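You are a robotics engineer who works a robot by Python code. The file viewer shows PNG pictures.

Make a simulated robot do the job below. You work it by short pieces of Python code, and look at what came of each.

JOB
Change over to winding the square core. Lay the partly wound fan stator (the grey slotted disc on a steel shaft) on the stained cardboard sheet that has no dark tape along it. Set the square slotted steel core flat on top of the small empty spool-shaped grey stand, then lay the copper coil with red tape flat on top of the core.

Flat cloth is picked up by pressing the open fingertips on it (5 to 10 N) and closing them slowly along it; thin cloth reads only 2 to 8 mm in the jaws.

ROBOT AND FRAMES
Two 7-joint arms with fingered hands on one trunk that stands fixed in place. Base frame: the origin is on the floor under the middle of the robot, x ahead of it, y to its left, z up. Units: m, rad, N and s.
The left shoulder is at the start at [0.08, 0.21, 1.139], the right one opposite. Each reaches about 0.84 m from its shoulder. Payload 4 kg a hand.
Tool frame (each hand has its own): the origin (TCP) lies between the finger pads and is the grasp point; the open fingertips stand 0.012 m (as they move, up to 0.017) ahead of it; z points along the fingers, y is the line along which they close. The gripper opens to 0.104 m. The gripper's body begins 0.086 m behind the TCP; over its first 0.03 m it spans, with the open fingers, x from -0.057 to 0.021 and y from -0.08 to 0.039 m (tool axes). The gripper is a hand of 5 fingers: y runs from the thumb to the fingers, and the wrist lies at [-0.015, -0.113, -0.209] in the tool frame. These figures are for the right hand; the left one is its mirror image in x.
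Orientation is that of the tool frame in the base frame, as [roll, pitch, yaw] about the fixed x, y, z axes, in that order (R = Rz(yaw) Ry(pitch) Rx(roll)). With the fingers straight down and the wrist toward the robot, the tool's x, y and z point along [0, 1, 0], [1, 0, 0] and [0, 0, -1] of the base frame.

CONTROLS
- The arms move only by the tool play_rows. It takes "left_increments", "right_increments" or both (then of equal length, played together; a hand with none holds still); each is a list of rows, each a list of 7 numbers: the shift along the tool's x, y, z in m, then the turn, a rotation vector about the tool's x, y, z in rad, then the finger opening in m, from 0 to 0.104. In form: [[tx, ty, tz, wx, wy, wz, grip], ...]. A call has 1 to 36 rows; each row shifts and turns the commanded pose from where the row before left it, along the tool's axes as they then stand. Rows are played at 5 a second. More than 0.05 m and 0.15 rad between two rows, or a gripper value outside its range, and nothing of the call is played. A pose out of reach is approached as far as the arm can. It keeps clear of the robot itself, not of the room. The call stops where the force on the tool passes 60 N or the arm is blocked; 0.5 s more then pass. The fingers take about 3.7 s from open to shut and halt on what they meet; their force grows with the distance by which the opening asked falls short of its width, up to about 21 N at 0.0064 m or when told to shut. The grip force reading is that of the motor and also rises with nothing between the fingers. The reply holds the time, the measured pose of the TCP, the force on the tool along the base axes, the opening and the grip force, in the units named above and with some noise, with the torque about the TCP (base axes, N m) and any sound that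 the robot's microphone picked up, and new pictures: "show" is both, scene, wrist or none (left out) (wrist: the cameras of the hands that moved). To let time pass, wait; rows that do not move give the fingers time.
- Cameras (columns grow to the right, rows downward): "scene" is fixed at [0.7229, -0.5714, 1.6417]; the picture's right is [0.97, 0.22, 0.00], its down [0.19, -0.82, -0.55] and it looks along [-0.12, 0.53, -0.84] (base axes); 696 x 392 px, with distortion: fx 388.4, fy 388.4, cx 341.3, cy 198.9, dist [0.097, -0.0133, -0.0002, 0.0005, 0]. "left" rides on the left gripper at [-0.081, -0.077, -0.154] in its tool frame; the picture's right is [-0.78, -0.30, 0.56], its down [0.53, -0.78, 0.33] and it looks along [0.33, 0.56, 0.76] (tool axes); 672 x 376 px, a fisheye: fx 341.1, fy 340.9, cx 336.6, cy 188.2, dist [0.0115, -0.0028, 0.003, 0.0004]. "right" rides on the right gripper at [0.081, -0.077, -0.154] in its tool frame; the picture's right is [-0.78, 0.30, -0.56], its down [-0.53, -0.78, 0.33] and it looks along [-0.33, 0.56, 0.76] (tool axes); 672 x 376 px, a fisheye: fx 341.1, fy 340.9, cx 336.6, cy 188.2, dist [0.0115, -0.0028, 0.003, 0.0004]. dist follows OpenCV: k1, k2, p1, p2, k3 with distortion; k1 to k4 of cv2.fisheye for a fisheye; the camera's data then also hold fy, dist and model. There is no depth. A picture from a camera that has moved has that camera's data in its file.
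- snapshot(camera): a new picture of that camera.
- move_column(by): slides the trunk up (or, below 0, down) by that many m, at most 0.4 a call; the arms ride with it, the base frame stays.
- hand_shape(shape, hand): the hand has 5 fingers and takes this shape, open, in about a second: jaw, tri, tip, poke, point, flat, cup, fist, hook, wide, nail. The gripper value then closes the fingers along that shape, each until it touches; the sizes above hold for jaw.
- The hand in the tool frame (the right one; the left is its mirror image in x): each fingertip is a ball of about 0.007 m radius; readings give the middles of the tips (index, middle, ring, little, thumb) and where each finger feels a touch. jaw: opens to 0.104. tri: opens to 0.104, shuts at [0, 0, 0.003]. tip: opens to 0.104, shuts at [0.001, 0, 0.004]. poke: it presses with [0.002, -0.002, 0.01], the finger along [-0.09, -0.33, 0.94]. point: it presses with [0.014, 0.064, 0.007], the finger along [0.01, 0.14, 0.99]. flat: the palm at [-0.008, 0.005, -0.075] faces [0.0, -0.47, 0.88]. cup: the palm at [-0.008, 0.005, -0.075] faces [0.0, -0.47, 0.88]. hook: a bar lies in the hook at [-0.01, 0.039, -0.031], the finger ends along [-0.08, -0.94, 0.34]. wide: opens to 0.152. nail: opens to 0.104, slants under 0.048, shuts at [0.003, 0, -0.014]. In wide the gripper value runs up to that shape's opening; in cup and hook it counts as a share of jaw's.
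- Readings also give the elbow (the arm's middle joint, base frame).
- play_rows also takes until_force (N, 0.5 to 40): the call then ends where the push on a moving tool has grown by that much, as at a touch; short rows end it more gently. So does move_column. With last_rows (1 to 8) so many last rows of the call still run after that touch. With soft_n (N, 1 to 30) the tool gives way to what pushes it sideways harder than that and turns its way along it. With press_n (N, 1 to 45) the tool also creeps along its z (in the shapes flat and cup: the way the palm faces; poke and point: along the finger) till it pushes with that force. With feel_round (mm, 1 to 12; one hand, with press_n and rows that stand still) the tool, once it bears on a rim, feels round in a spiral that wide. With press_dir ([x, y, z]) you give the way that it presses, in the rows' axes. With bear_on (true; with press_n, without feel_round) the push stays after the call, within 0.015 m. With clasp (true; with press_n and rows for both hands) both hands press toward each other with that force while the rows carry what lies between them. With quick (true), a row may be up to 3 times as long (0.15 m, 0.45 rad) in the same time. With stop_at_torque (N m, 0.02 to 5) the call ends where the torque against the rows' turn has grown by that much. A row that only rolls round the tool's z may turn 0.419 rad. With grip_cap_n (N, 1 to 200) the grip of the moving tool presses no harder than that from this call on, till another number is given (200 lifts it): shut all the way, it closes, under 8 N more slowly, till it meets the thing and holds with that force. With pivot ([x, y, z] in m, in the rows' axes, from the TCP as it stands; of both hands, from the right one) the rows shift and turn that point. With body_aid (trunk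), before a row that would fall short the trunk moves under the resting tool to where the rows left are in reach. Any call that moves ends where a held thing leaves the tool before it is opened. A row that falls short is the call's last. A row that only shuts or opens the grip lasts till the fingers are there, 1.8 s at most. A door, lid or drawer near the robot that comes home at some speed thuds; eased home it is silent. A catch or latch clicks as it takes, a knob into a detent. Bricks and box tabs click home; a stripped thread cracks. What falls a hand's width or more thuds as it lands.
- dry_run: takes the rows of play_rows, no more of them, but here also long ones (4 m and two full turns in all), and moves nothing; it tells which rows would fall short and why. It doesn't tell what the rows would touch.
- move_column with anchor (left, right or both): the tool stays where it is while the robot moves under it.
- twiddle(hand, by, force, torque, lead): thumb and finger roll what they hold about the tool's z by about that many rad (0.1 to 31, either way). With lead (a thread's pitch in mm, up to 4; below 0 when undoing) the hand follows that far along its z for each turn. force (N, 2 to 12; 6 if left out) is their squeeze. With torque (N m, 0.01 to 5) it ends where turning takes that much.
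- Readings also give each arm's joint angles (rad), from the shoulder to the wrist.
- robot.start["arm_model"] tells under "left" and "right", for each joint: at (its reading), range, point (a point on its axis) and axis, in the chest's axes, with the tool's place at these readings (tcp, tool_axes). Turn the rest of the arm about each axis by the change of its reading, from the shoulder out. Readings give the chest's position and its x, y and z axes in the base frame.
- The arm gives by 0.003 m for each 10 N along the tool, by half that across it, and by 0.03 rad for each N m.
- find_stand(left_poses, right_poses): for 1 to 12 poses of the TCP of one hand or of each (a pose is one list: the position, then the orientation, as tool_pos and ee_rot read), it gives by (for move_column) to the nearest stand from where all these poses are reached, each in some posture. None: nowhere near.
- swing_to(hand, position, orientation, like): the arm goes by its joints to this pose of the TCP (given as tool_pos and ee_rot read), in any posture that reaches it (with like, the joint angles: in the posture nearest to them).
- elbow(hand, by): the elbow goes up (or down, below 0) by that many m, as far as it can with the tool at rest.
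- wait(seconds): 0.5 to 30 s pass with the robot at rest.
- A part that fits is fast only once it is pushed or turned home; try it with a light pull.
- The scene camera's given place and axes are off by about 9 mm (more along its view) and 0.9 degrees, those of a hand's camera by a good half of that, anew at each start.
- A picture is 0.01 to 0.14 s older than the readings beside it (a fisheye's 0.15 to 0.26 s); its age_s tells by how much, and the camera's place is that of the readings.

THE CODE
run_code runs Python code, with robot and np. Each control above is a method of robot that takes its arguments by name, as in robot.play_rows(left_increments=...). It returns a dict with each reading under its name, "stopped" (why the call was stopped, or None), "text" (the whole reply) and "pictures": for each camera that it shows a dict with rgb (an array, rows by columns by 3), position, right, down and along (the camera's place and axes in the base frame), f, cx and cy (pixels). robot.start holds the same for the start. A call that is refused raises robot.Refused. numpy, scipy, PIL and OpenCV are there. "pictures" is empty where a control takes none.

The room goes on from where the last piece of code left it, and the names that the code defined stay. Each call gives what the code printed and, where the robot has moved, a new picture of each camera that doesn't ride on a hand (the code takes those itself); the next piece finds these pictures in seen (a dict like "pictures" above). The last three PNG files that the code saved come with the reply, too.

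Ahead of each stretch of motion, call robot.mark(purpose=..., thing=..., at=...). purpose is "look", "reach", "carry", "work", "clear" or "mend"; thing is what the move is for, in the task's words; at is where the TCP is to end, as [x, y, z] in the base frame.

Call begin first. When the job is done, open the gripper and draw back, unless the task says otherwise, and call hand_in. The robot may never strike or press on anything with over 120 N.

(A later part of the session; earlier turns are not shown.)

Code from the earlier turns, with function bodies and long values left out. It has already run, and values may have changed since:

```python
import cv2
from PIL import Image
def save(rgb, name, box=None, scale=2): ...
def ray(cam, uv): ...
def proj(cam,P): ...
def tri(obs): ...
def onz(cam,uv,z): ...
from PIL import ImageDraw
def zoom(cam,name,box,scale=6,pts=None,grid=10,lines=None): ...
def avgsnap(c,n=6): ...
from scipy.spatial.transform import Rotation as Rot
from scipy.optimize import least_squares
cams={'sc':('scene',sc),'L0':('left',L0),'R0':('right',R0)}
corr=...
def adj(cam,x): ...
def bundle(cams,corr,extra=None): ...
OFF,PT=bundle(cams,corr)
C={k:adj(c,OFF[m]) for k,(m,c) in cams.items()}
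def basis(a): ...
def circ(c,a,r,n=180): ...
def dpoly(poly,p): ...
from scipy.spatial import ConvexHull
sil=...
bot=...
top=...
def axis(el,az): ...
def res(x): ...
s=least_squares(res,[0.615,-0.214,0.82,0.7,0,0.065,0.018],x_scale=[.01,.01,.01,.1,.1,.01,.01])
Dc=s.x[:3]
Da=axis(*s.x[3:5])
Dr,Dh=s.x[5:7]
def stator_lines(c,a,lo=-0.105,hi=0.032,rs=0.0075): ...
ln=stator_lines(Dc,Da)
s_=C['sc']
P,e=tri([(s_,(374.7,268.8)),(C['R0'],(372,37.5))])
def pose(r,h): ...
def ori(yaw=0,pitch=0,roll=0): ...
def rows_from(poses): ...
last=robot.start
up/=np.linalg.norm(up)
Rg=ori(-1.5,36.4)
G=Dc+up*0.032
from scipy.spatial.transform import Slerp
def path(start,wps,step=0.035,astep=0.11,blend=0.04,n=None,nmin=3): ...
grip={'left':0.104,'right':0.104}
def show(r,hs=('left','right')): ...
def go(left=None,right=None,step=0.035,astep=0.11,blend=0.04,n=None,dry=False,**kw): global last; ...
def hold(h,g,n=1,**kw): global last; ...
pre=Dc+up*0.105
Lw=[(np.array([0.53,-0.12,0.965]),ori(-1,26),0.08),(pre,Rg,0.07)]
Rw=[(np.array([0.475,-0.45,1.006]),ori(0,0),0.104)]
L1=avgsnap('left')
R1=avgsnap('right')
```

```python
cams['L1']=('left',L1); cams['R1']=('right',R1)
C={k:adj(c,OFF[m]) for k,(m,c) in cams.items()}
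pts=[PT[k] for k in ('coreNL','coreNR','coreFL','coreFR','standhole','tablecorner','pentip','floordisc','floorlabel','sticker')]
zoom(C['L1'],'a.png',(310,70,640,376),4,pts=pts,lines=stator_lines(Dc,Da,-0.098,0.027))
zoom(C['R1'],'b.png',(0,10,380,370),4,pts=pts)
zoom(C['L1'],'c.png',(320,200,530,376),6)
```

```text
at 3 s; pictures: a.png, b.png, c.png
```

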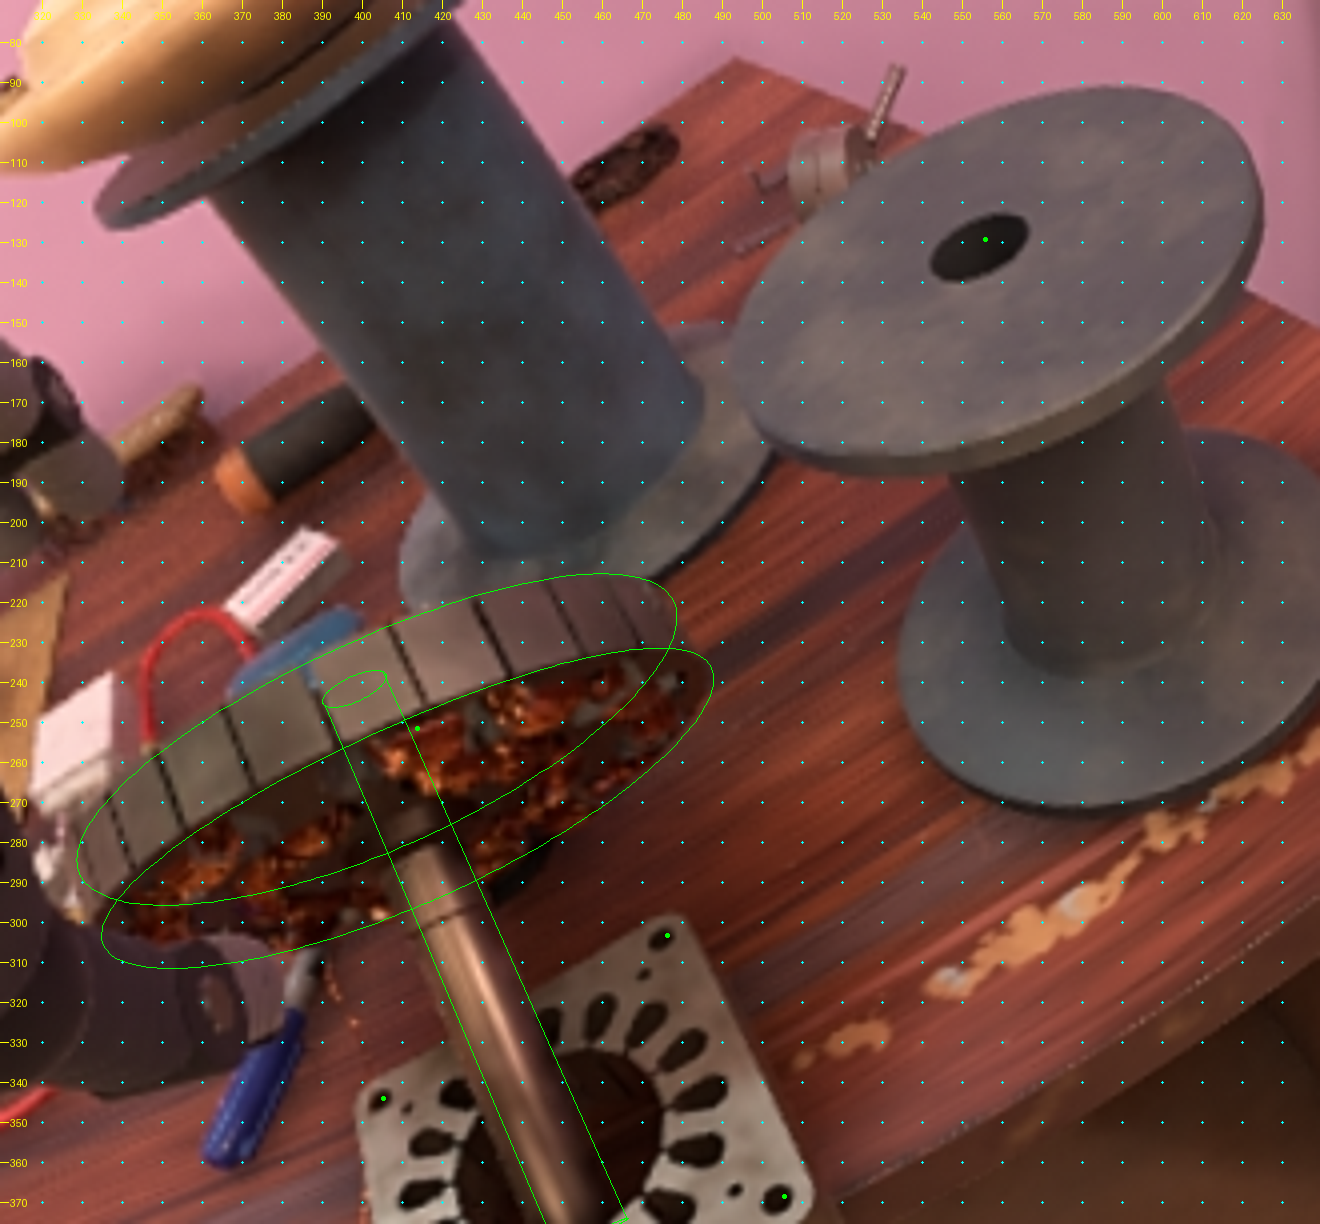

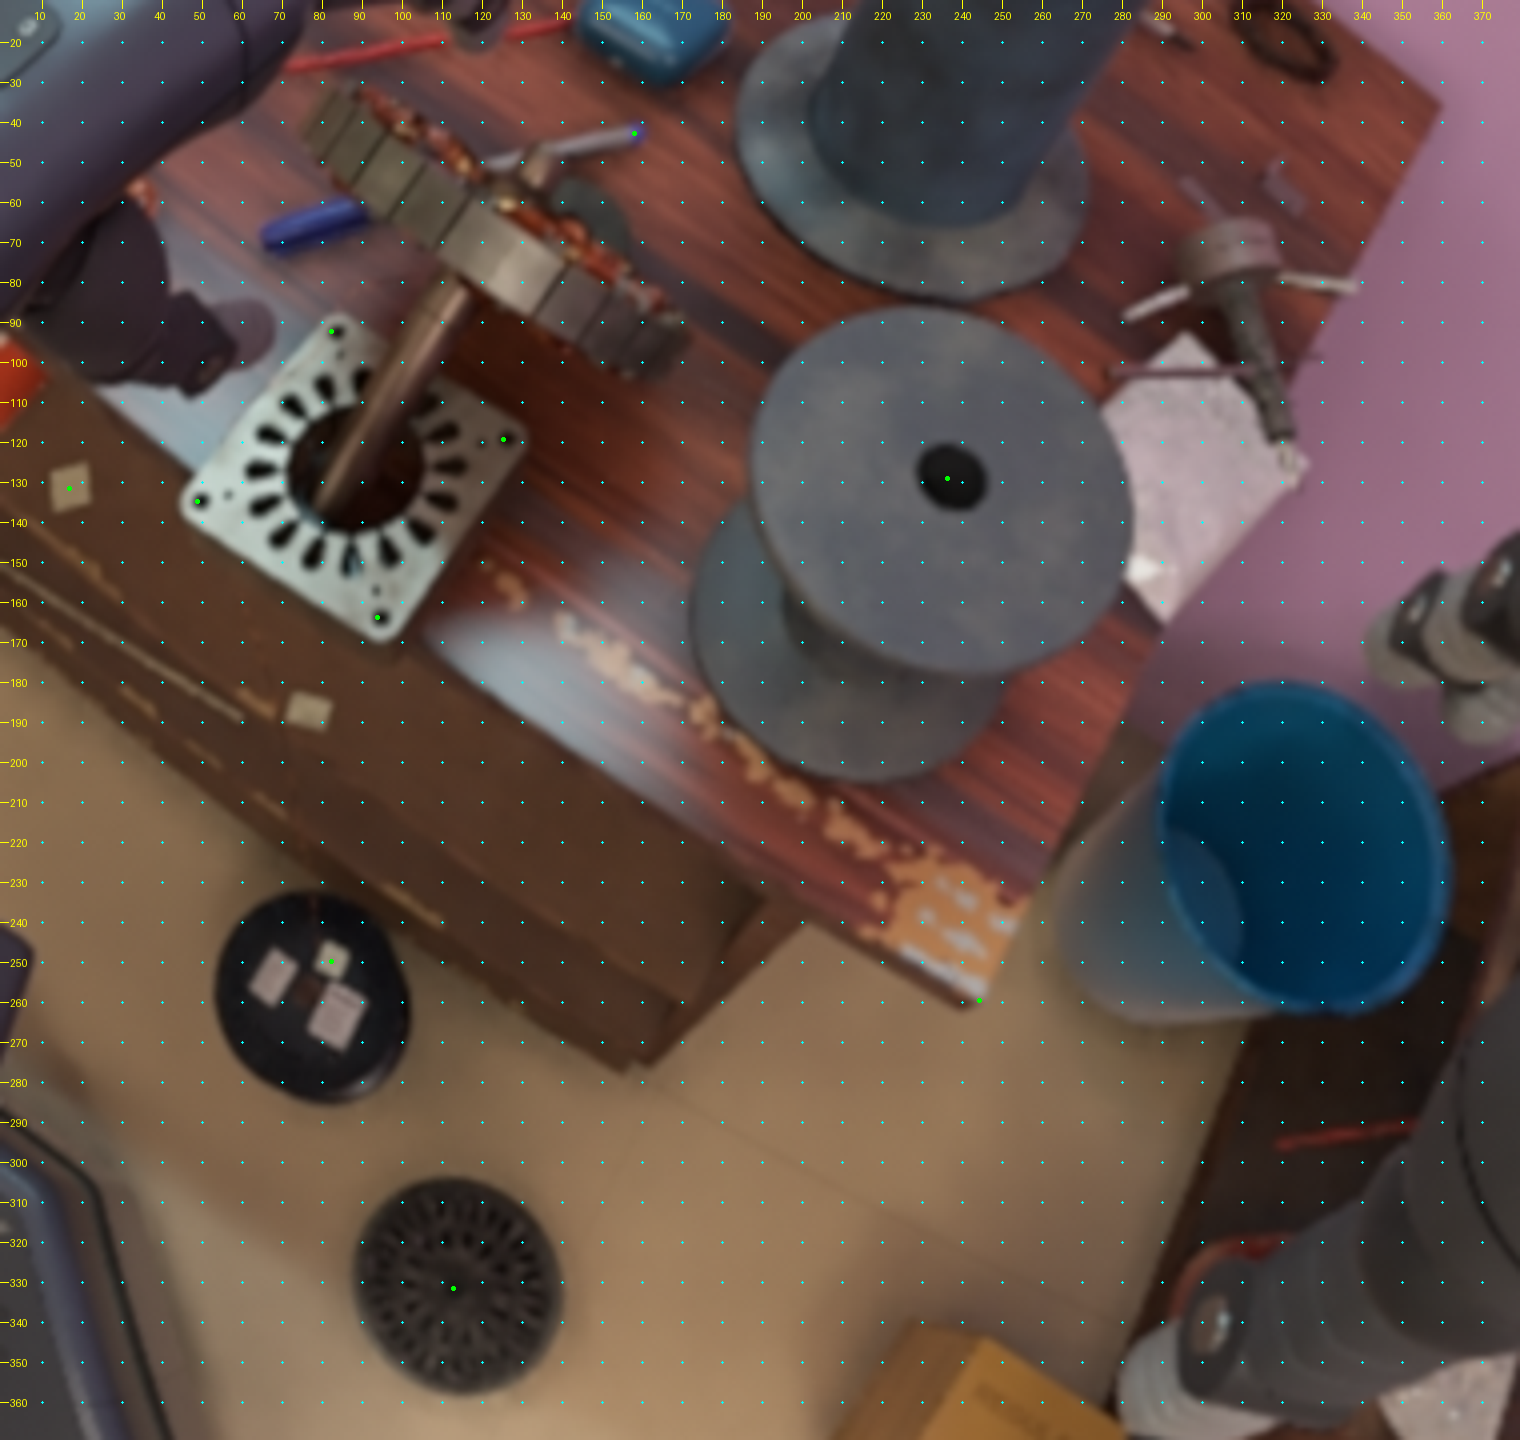

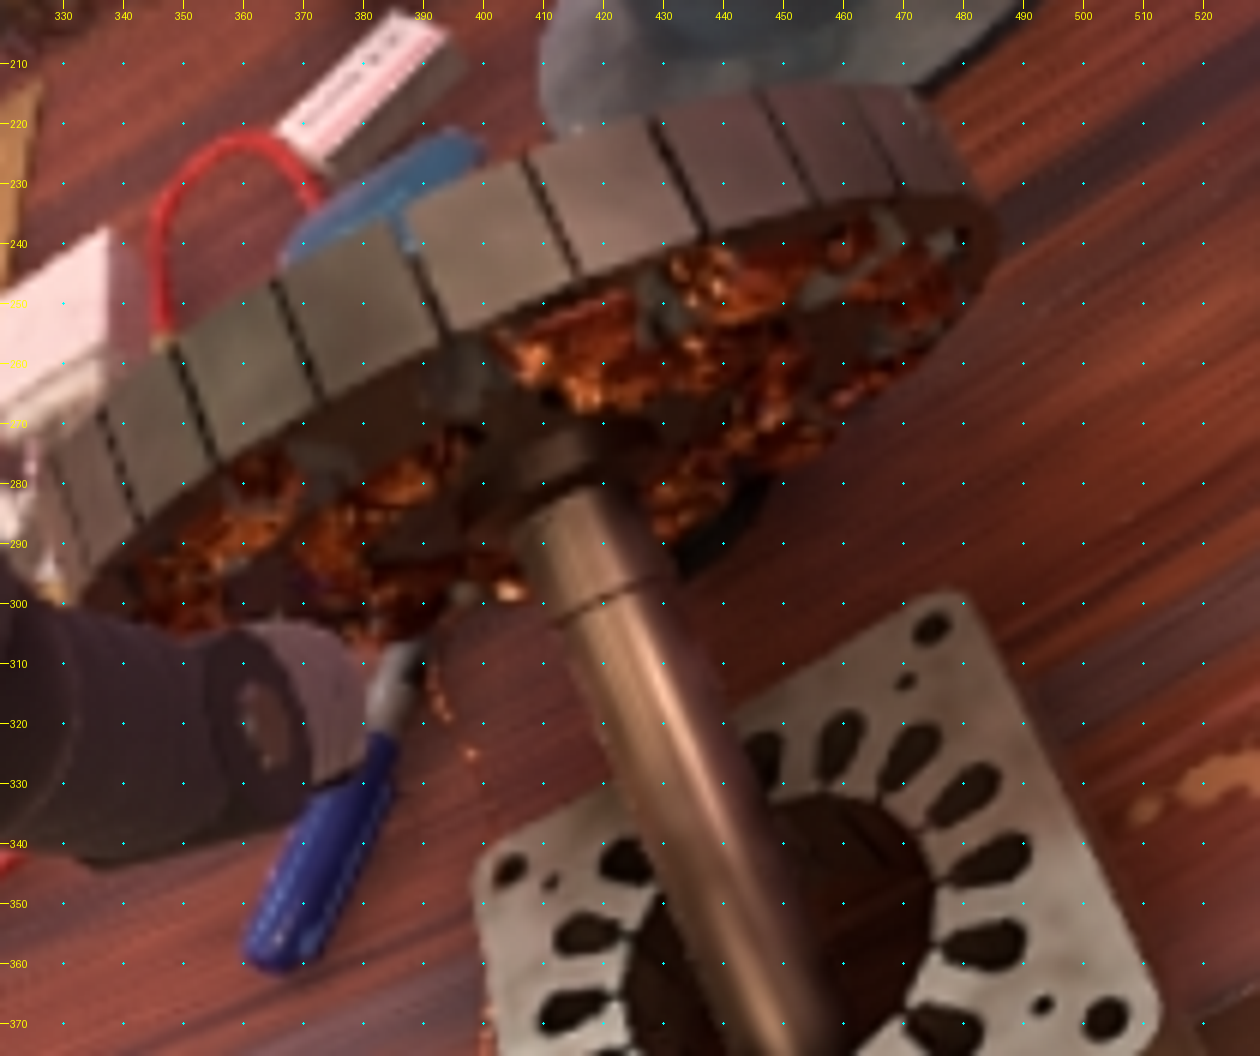

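```python
corr['coreFL'].update({'L1':(404.3,344.6),'R1':(83.2,92.3)})
corr['coreFR'].update({'L1':(474.7,304.1),'R1':(126.2,119.2)})
corr['coreNR'].update({'L1':(503.6,369.1),'R1':(94.4,163.8)})
corr['coreNL'].update({'R1':(49.6,134.7)})
corr['standhole'].update({'L1':(554.3,131.2),'R1':(237.3,128.7)})
corr['tablecorner'].update({'R1':(245,259.3)})
corr['pentip'].update({'R1':(158.4,42.6)})
corr['floordisc'].update({'R1':(113.4,331.3)})
corr['floorlabel'].update({'R1':(82.5,249.3)})
corr['sticker'].update({'R1':(17.1,131.2)})
corr['farcorner']={'L1':(493.3,83.7),'R1':(360,35.6)}
OFF,PT=bundle(cams,corr)
C={k:adj(c,OFF[m]) for k,(m,c) in cams.items()}
for m in OFF: print(m,OFF[m].round(4))
for k in ('coreNL','coreNR','coreFL','coreFR','standhole','tablecorner','farcorner','w1','w2'): print(k,PT[k].round(4),[np.round(proj(C[c],PT[k])[0]-uv,1).tolist() for c,uv in corr[k].items()])
top['L1']=[(336,268),(348,257),(365,246),(385,234.5),(407,225),(428,218.5),(446,214.5),(461,213.3)]
bot['L1']=[(334.5,295),(343,286.5),(356,277),(373.5,266),(394,256),(416,246),(437,238.8),(455.5,234),(470,231.5),(482,233.5),(485.5,241)]
s=least_squares(res,s.x,x_scale=[.01,.01,.01,.1,.1,.01,.01]); print(s.x,s.cost,np.degrees(s.x[3:5]))
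Dc=s.x[:3]; Da=axis(*s.x[3:5]); Dr,Dh=s.x[5:7]
```

```text
cost 22.246802143740908 card z 0.7603723580151803 sd [0.00182701 0.00205276 0.00212472 0.00140222]
scene [ 0.0044  0.0006  0.0042  0.0016 -0.0034 -0.0037]
left [ 0.0008  0.0001 -0.0068 -0.007  -0.0024  0.0044]
right [-0.0007 -0.0011  0.0044  0.0056  0.0038 -0.0086]
coreNL [ 0.5112 -0.1827  0.7778] [[-0.0, -0.1], [-0.1, 0.2], [0.3, 0.2], [-0.0, -0.2]]
coreNR [ 0.5163 -0.251   0.7775] [[-0.0, -0.1], [-0.1, 0.1], [0.2, 0.2], [0.0, 0.0], [0.0, -0.2]]
coreFL [ 0.5795 -0.1773  0.7781] [[-0.1, 0.3], [0.2, 0.2], [-0.1, -0.2], [-0.1, -0.0]]
coreFR [ 0.5849 -0.246   0.7776] [[-0.1, 0.1], [0.1, 0.1], [0.1, -0.1], [-0.3, -0.1]]
standhole [ 0.6128 -0.369   0.8552] [[0.2, 0.1], [0.0, -0.6], [-0.2, 0.0], [0.2, -0.1], [-0.5, -0.1]]
tablecorner [ 0.526  -0.465   0.7554] [[0.1, 0.1], [0.2, 0.2], [-0.2, -0.1]]
farcorner [ 1.0919 -0.4619  0.7536] [[0.4, -0.0], [-0.1, -0.4]]
w1 [ 0.5757 -0.0697  0.7573] [[0.0, -0.2], [-0.1, -0.0], [0.1, 0.1]]
w2 [ 0.5433 -0.0569  0.7581] [[-0.1, -0.1], [-0.0, 0.2], [0.3, -0.1]]
[ 0.61487866 -0.21215836  0.8216874   0.63546051 -0.02099007  0.06858696
  0.01610561] 10.72337683756122 [36.4092052  -1.20264261]
at 3 s; pictures: none, as the robot has not moved
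```

```python
up=np.array([0,0,1.])-Da*Da[2]; up/=np.linalg.norm(up)
Rg=ori(-1.2,36.4)
G=Dc+up*0.033+Rg.apply([-0.005,0,0])
robot.mark(purpose='reach',thing='partly wound fan stator',at=G.tolist())
go(left=[(G,Rg,0.056)],step=0.018)
if last['stopped'] is None and np.linalg.norm(last['left_force'])<3:
    hold('left',0.0,2)
L2=avgsnap('left',3); R2=avgsnap('right',3)
save(L2['rgb'],'L1.png'); save(R2['rgb'],'R1.png',(0,0,336,188),4)
```

```text
t 5.2 stopped None
left_tool_pos: [0.5942, -0.2169, 0.8476]
left_ee_rot: [2.505, 0.004, 1.548]
left_force: [-0.1, -0.5, -0.6]
left_wrist_torque: [0.02, 0.03, -0.01]
left_finger_gap: 0.0559
left_gripper_force: 0.1
left_shape: jaw
left_fingertips: [[-0.006, 0.0345, 0.0039], [0.0106, 0.0355, 0.0037], [0.0271, 0.0364, -0.0001], [0.0429, 0.0365, -0.0113], [-0.0003, -0.0346, 0.0032]]
left_joint angles: [-1.0, 0.812, 0.152, 0.808, -1.283, -0.915, 1.292]
left_elbow: [0.188, 0.0366, 0.9166]
left joints allow a turn about the tool's z of: [2.443, -0.698]
chest position: [0.0024, -0.0029, 1.1397]
t 7.3 stopped None
left_tool_pos: [0.5935, -0.2181, 0.8499]
left_ee_rot: [2.503, 0.0, 1.542]
left_force: [2.9, 0.3, 1.8]
left_mean force: [1.23, 0.0, 1.0]
left_wrist_torque: [0.08, -0.02, -0.11]
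left_finger_gap: 0.0202
left_gripper_force: 21.2
left_shape: jaw
left_fingertips: [[-0.0064, 0.0182, 0.0037], [0.0113, 0.0186, 0.0043], [0.0268, 0.0183, 0.0005], [0.0436, 0.018, -0.0123], [0.0009, -0.018, 0.0026]]
left_touch: [[-0.0057, 0.013, 0.004], [0.0104, 0.014, 0.0037], [0.0267, 0.0129, 0.0004], [0.0438, 0.0131, -0.012], [-0.0003, -0.014, 0.003]]
left_joint angles: [-1.0, 0.812, 0.152, 0.81, -1.281, -0.911, 1.285]
left_elbow: [0.1897, 0.0337, 0.9176]
left joints allow a turn about the tool's z of: [2.443, -0.698]
chest position: [0.0027, -0.0028, 1.1397]
at 7 s; pictures: scene, L1.png, R1.png
```

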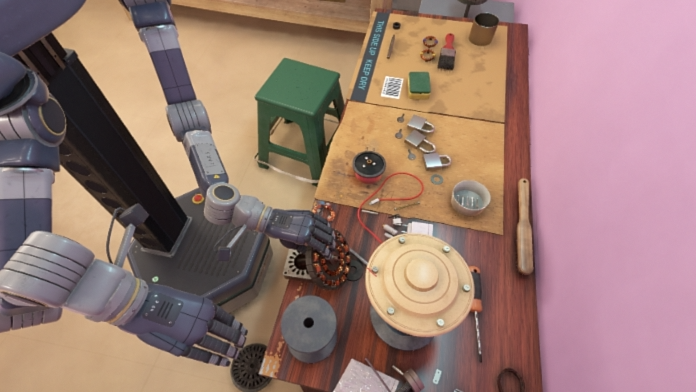

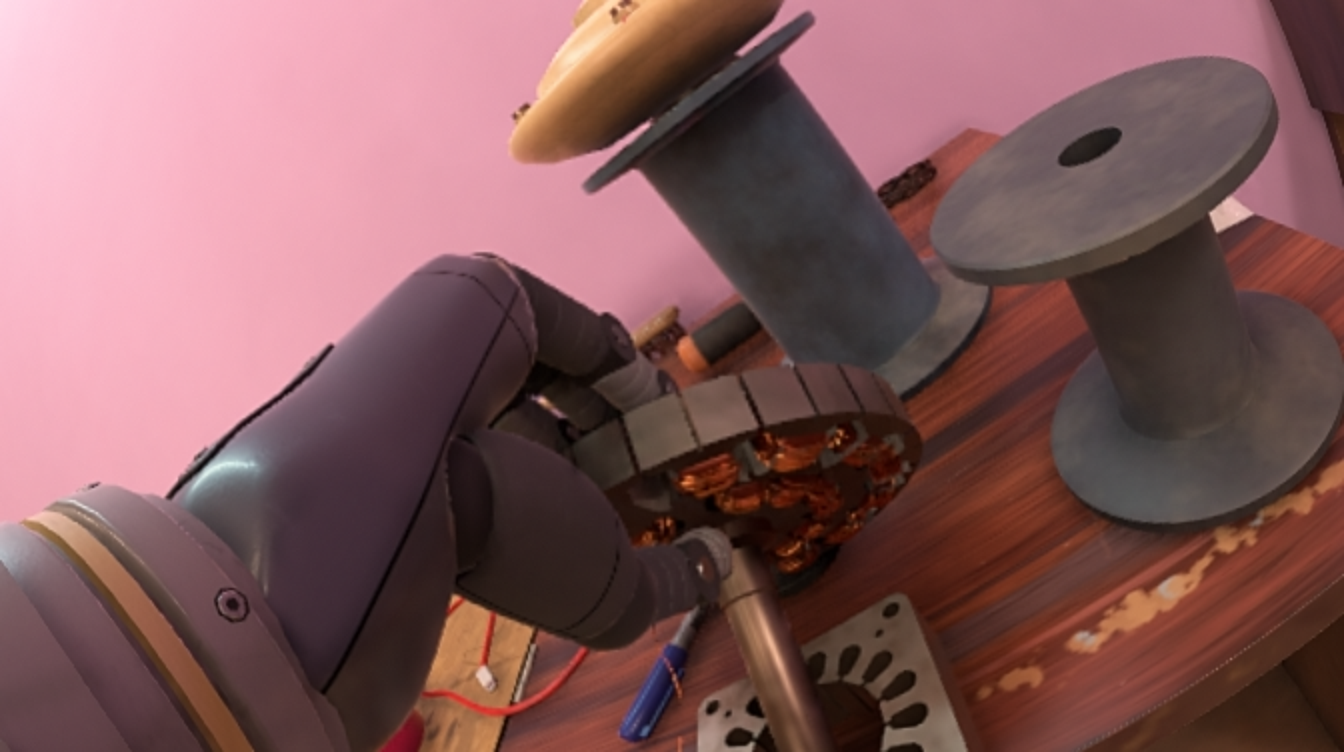

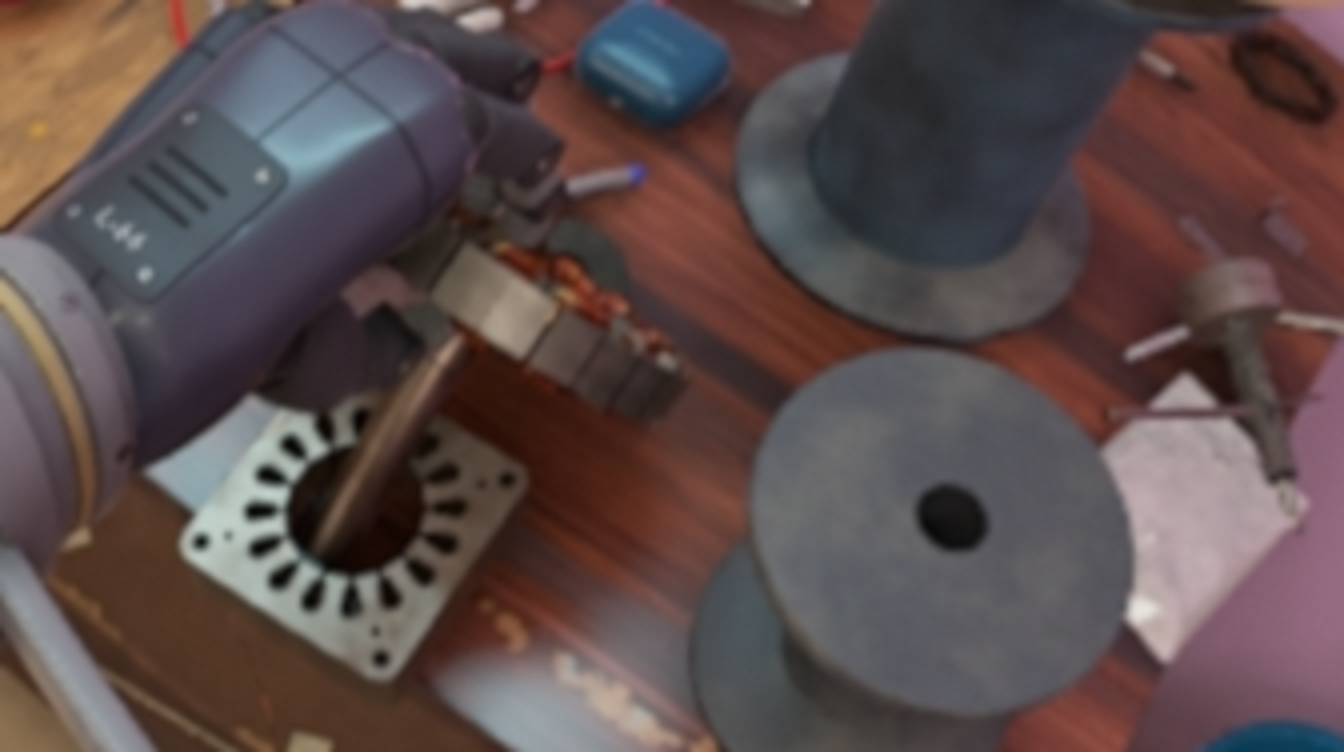

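```python
p,r=pose(last,'left')
tgt=p+[0.018,0,0.045]
robot.mark(purpose='carry',thing='partly wound fan stator',at=tgt.tolist())
go(left=[(tgt,r,0.0)],step=0.009)
L3=avgsnap('left',3); R3=avgsnap('right',3)
save(L3['rgb'],'L1.png'); save(R3['rgb'],'R1.png',(0,0,336,188),4)
```

```text
t 9.3 stopped None
left_tool_pos: [0.6124, -0.2177, 0.894]
left_ee_rot: [2.508, 0.004, 1.544]
left_force: [-1.4, -0.3, -9.3]
left_wrist_torque: [0.02, 0.17, -0.05]
left_finger_gap: 0.0141
left_gripper_force: 20.9
left_shape: jaw
left_fingertips: [[-0.006, 0.012, 0.0022], [0.0113, 0.013, 0.0039], [0.0268, 0.0129, 0.0002], [0.0414, 0.0153, -0.0134], [0.0001, -0.0139, 0.0018]]
left_touch: [[-0.006, 0.0074, 0.0017], [0.0113, 0.0089, 0.0025], -, -, [-0.001, -0.0109, 0.0035]]
left_joint angles: [-0.983, 0.885, 0.173, 0.843, -1.211, -0.927, 1.147]
left_elbow: [0.1985, 0.0243, 0.932]
left joints allow a turn about the tool's z of: [2.269, -0.698]
chest position: [0.0038, -0.0032, 1.1381]
at 10 s; pictures: scene, L1.png, R1.png
```

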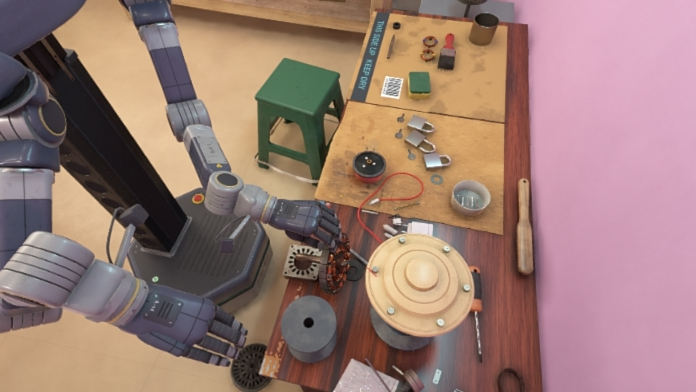

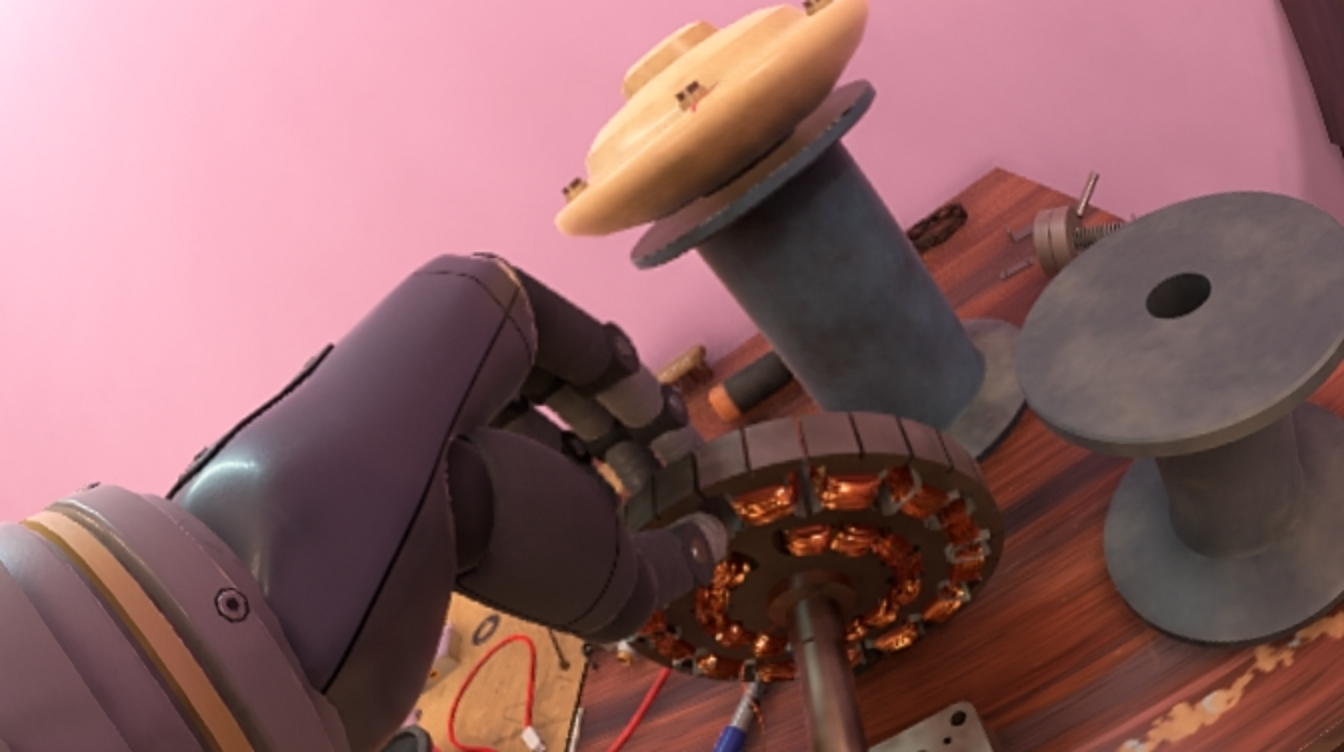

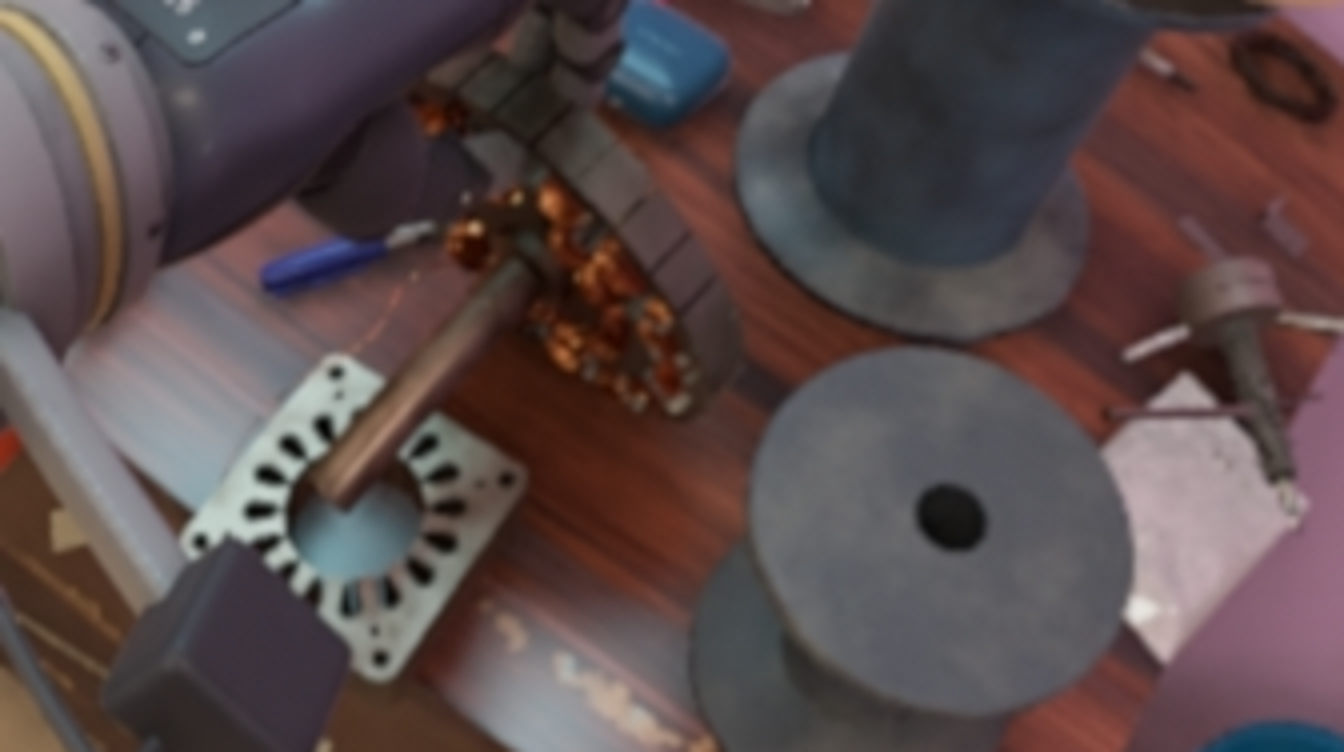

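```python
S3=avgsnap('scene',3)
C['S3']=adj(S3,OFF['scene']); C['L3']=adj(L3,OFF['left']); C['R3']=adj(R3,OFF['right'])
zoom(C['S3'],'a.png',(270,190,380,300),8)
zoom(C['L3'],'b.png',(290,170,520,376),5)
zoom(C['R3'],'c.png',(40,0,210,180),6)
```

```text
at 10 s; pictures: a.png, b.png, c.png
```

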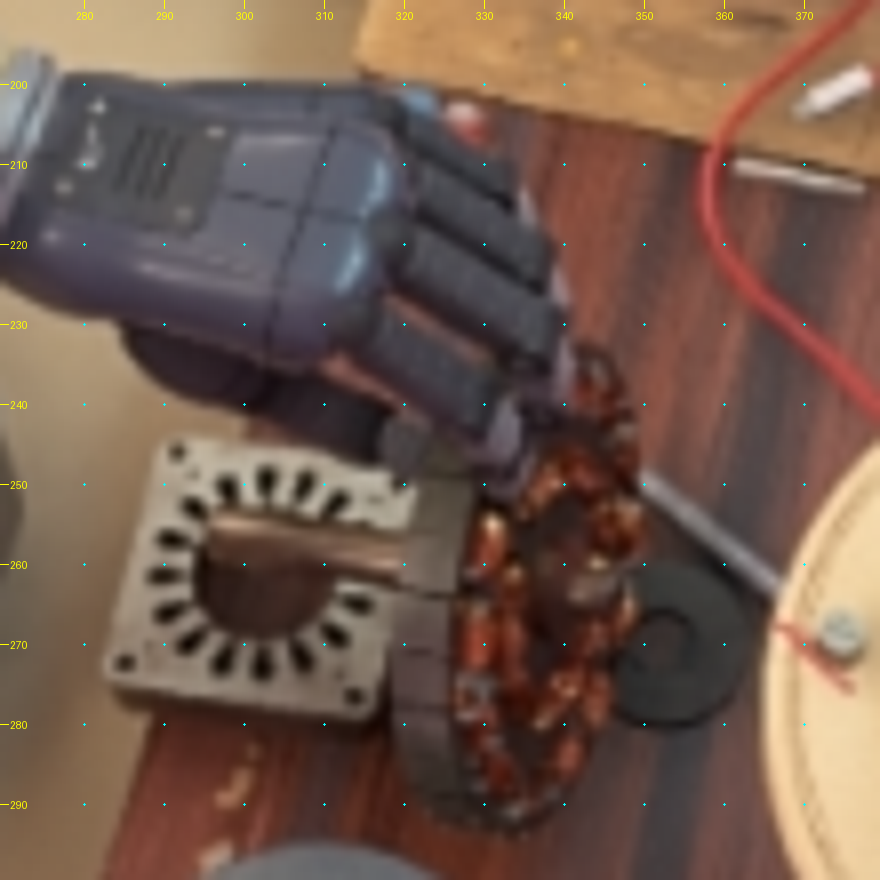

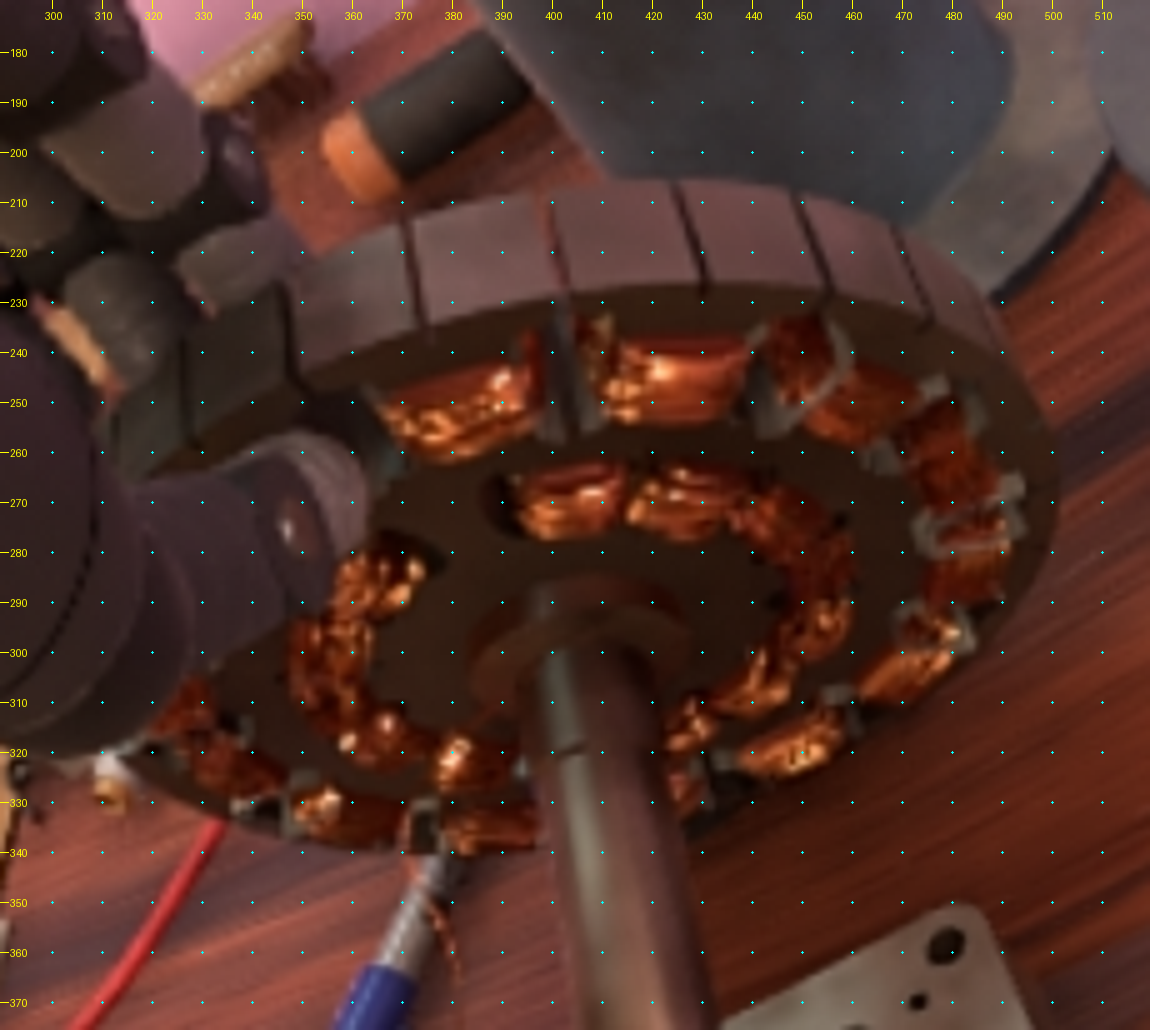

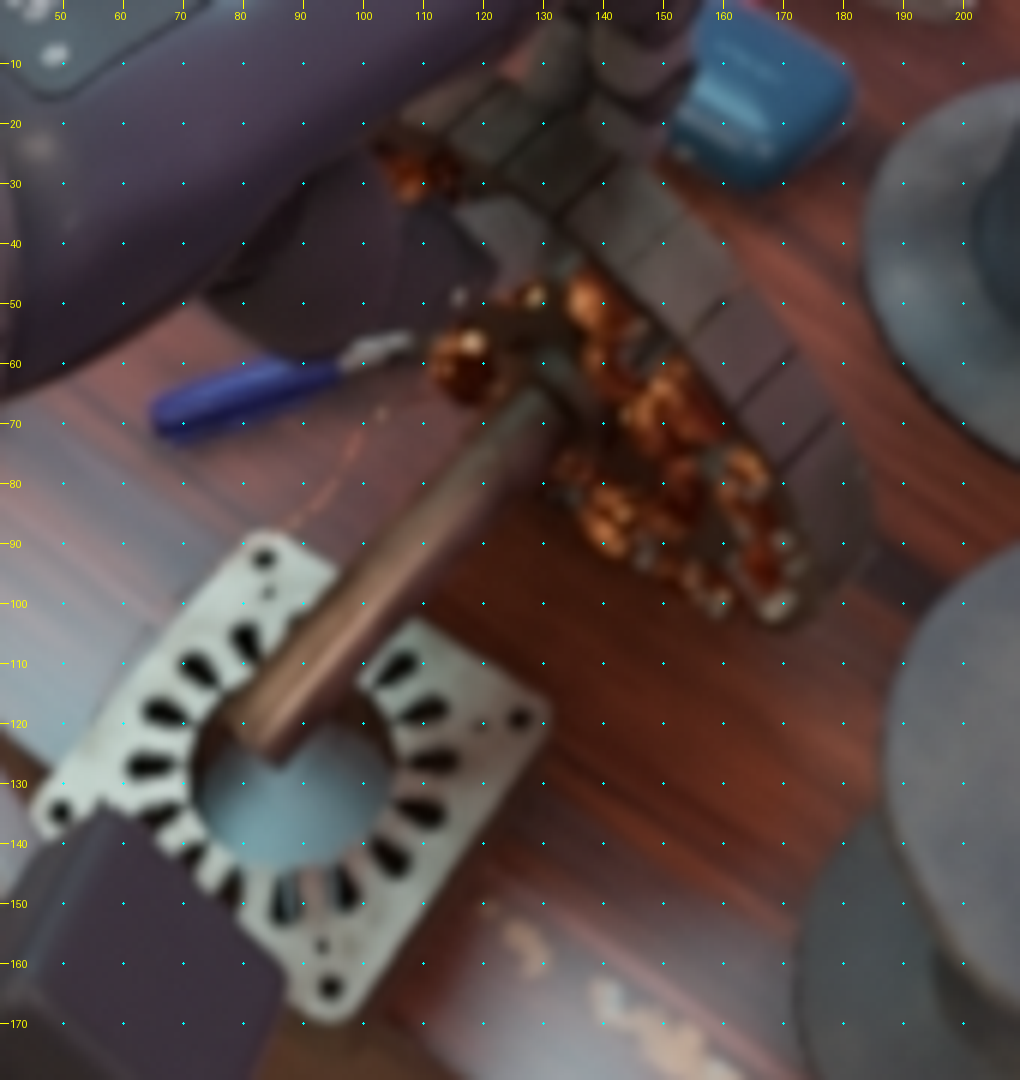

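```python
def fitdisc(top,bot,x0):
    def res(x):
        c=x[:3]; a=axis(x[3],x[4]); T=circ(c+a*Dh/2,a,Dr); B=circ(c-a*Dh/2,a,Dr); out=[]
        for k,ps in top.items(): pl=proj(C[k],T); out+=[dpoly(pl,np.array(p)) for p in ps]
        for k,ps in bot.items(): pl=proj(C[k],B); out+=[dpoly(pl,np.array(p)) for p in ps]
        return out
    s=least_squares(res,x0,x_scale=[.01,.01,.01,.1,.1]); print(s.x.round(4),s.cost,np.degrees(s.x[3:5]))
    c=s.x[:3]; a=axis(*s.x[3:5]); B=circ(c-a*Dh/2,a,Dr); print('lowest',B[B[:,2].argmin()])
    return c,a
c3,a3=fitdisc({'L3':[(325,238),(345,226),(371,214),(398,208),(424,205.5),(448,207.5),(468,214.5)],'R3':[(143,25.5),(160,41),(175,63),(185,85)],'S3':[(327.5,253),(326,264),(325,278),(333,293.5),(344,233.5)]},
 {'L3':[(328,259),(348,246),(374,235.5),(403,228.3),(430,226),(455,228),(475,234),(492,246),(501,267),(494,291),(470,313),(320,328),(350,338)],'R3':[(122,27.5),(132,35.5),(142,45.5),(154,57),(162.5,68.5),(169.5,79),(174,97),(169,104.5)],'S3':[(319.5,263),(318.5,271),(318.5,278),(321.5,252)]},[0.625,-0.22,0.83,0.3,-0.2])
p,r=pose(last,'left')
for t in last['left_fingertips']:
    q=p+r.apply(t)-c3; print('axial',(q@a3).round(4),'radial',np.linalg.norm(q-(q@a3)*a3).round(4))
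P,e=tri([(C['S3'],(295.3,256.3)),(C['R3'],(82,123))]); print(P,e,(P-c3)@a3)
ln=stator_lines(c3,a3,-0.098,0.027)
zoom(C['S3'],'a.png',(270,190,380,300),6,lines=ln)
zoom(C['L3'],'b.png',(290,170,520,376),4,lines=ln)
zoom(C['R3'],'c.png',(40,0,210,180),4,lines=ln)
```

```text
[ 0.6283 -0.2241  0.8318  0.2716 -0.0712] 32.666871856806125 [15.56001258 -4.08036552]
lowest [ 0.63887659 -0.2259073   0.76357603]
axial 0.0132 radial 0.0665
axial 0.014 radial 0.0676
axial 0.0119 radial 0.0762
axial 0.0087 radial 0.095
axial -0.0114 radial 0.0579
[ 0.53456748 -0.21802784  0.80612931] [0.001, 0.001] -0.09740958629553233
at 10 s; pictures: a.png, b.png, c.png
```

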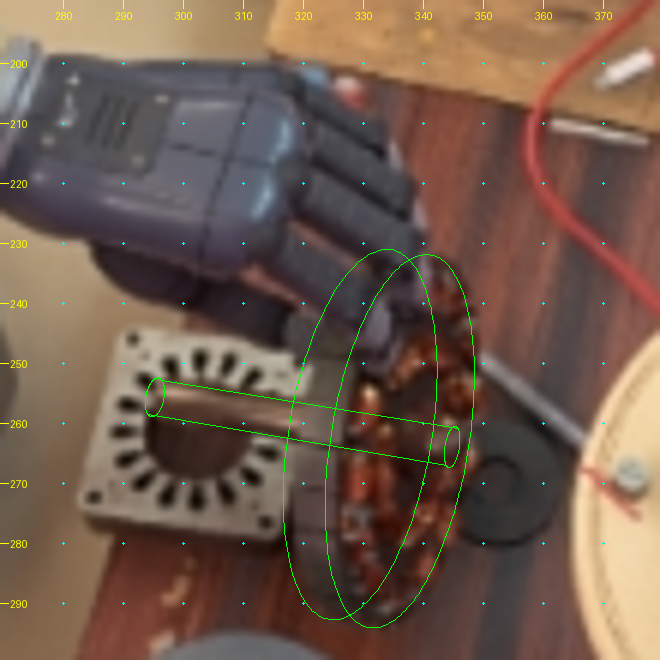

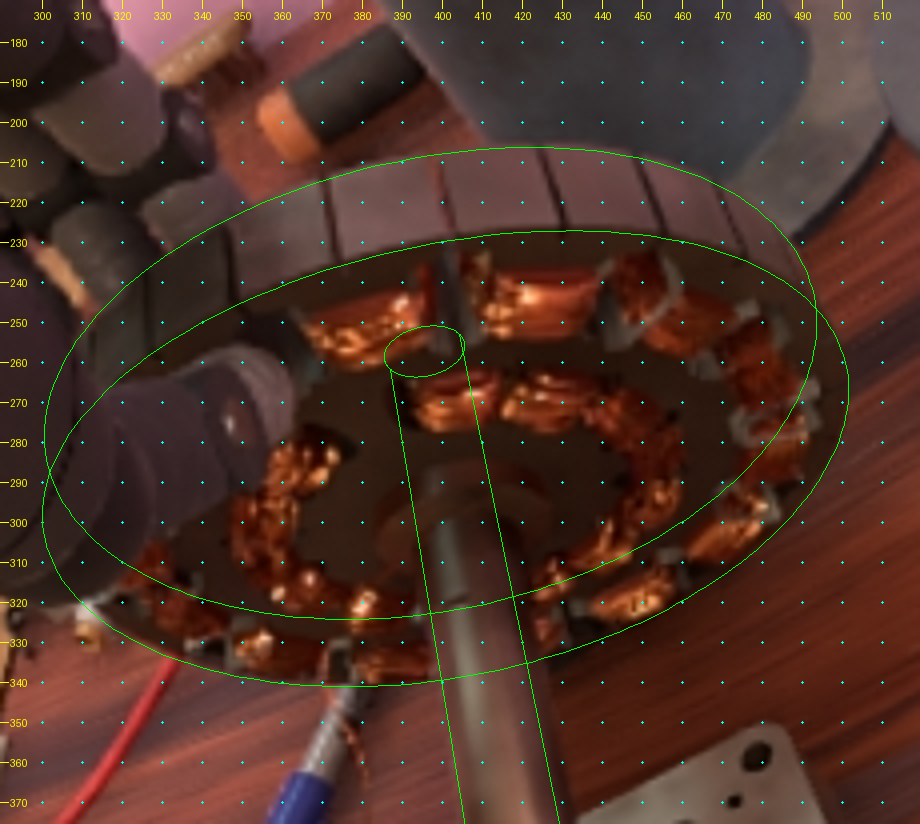

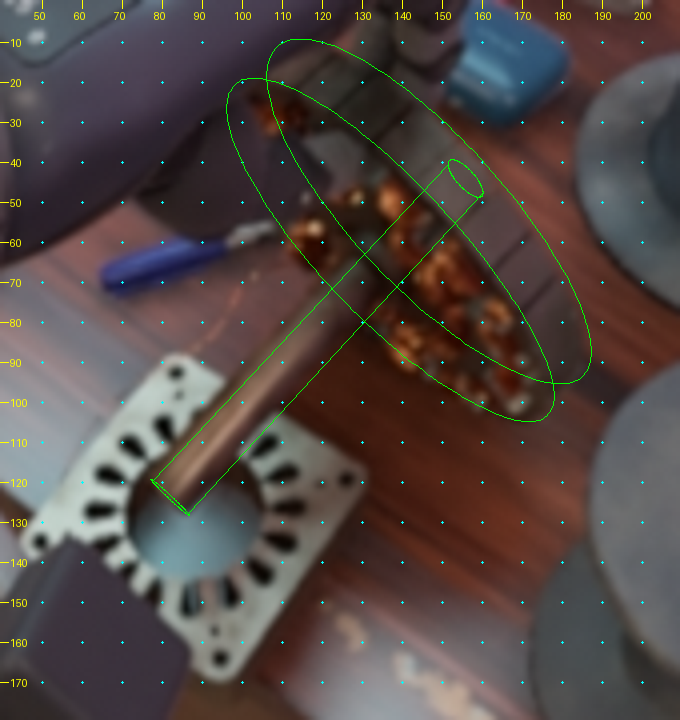

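```python
def rectify(cam,c,a,ax,name,marks=(),half=0.08,N=800):
    upv=np.array([0,0,1.])-a*a[2]; upv/=np.linalg.norm(upv); lat=np.cross(upv,a)
    g=np.linspace(-half,half,N); U,V=np.meshgrid(-g,-g)
    P=c+a*ax+U[...,None]*lat+V[...,None]*upv
    uv=proj(cam,P.reshape(-1,3)).reshape(N,N,2).astype(np.float32)
    im=cv2.remap(cam['rgb'],uv[...,0],uv[...,1],cv2.INTER_CUBIC)
    im=Image.fromarray((255*(im/255.)**0.7).astype(np.uint8)); d=ImageDraw.Draw(im)
    f=lambda l,u:((half-l)/2/half*N,(half-u)/2/half*N)
    for l in np.arange(-.07,.071,.01):
        d.text(f(l,half),str(round(l*1000)),fill=(255,255,0)); d.text(f(half,l),str(round(l*1000)),fill=(255,255,0))
        for u in np.arange(-.07,.071,.01):
            x,y=f(l,u); d.ellipse([x-1,y-1,x+1,y+1],fill=(0,255,255))
    for q in marks:
        x,y=f((q-c)@lat,(q-c)@upv); d.ellipse([x-35,y-35,x+35,y+35],outline=(0,255,0))
    im.save(name); return lat,upv
tips=[p+r.apply(t) for t in last['left_fingertips']]
lat3,up3=rectify(C['L3'],c3,a3,-0.011,'a.png',tips)
rectify(C['sc'],Dc,Da,0.011,'b.png')
L4=robot.snapshot(camera='left')['pictures']['left']
print(np.abs(L4['rgb'][200:340,330:500].astype(float)-L3['rgb'][200:340,330:500]).mean())
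g=lambda im:cv2.cvtColor(im[210:340,370:490],cv2.COLOR_RGB2GRAY).astype(np.float32)
print(cv2.phaseCorrelate(g(L3['rgb']),g(L4['rgb'])))
rectify(C['S3'],c3,a3,0.011,'c.png',tips)
print(lat3,up3,(p-c3)@lat3,(p-c3)@up3,(p-c3)@a3)
```

```text
4.818291316526611
((-0.09151692714976889, 0.3461930037432239), 0.9926689813166489)
[7.11556309e-02 9.97465226e-01 3.46944695e-18] [-0.26756761  0.01908732  0.96335001] 0.0052735849841934355 0.06430562794561431 0.0009289406309213586
at 10 s; pictures: a.png, b.png, c.png
```

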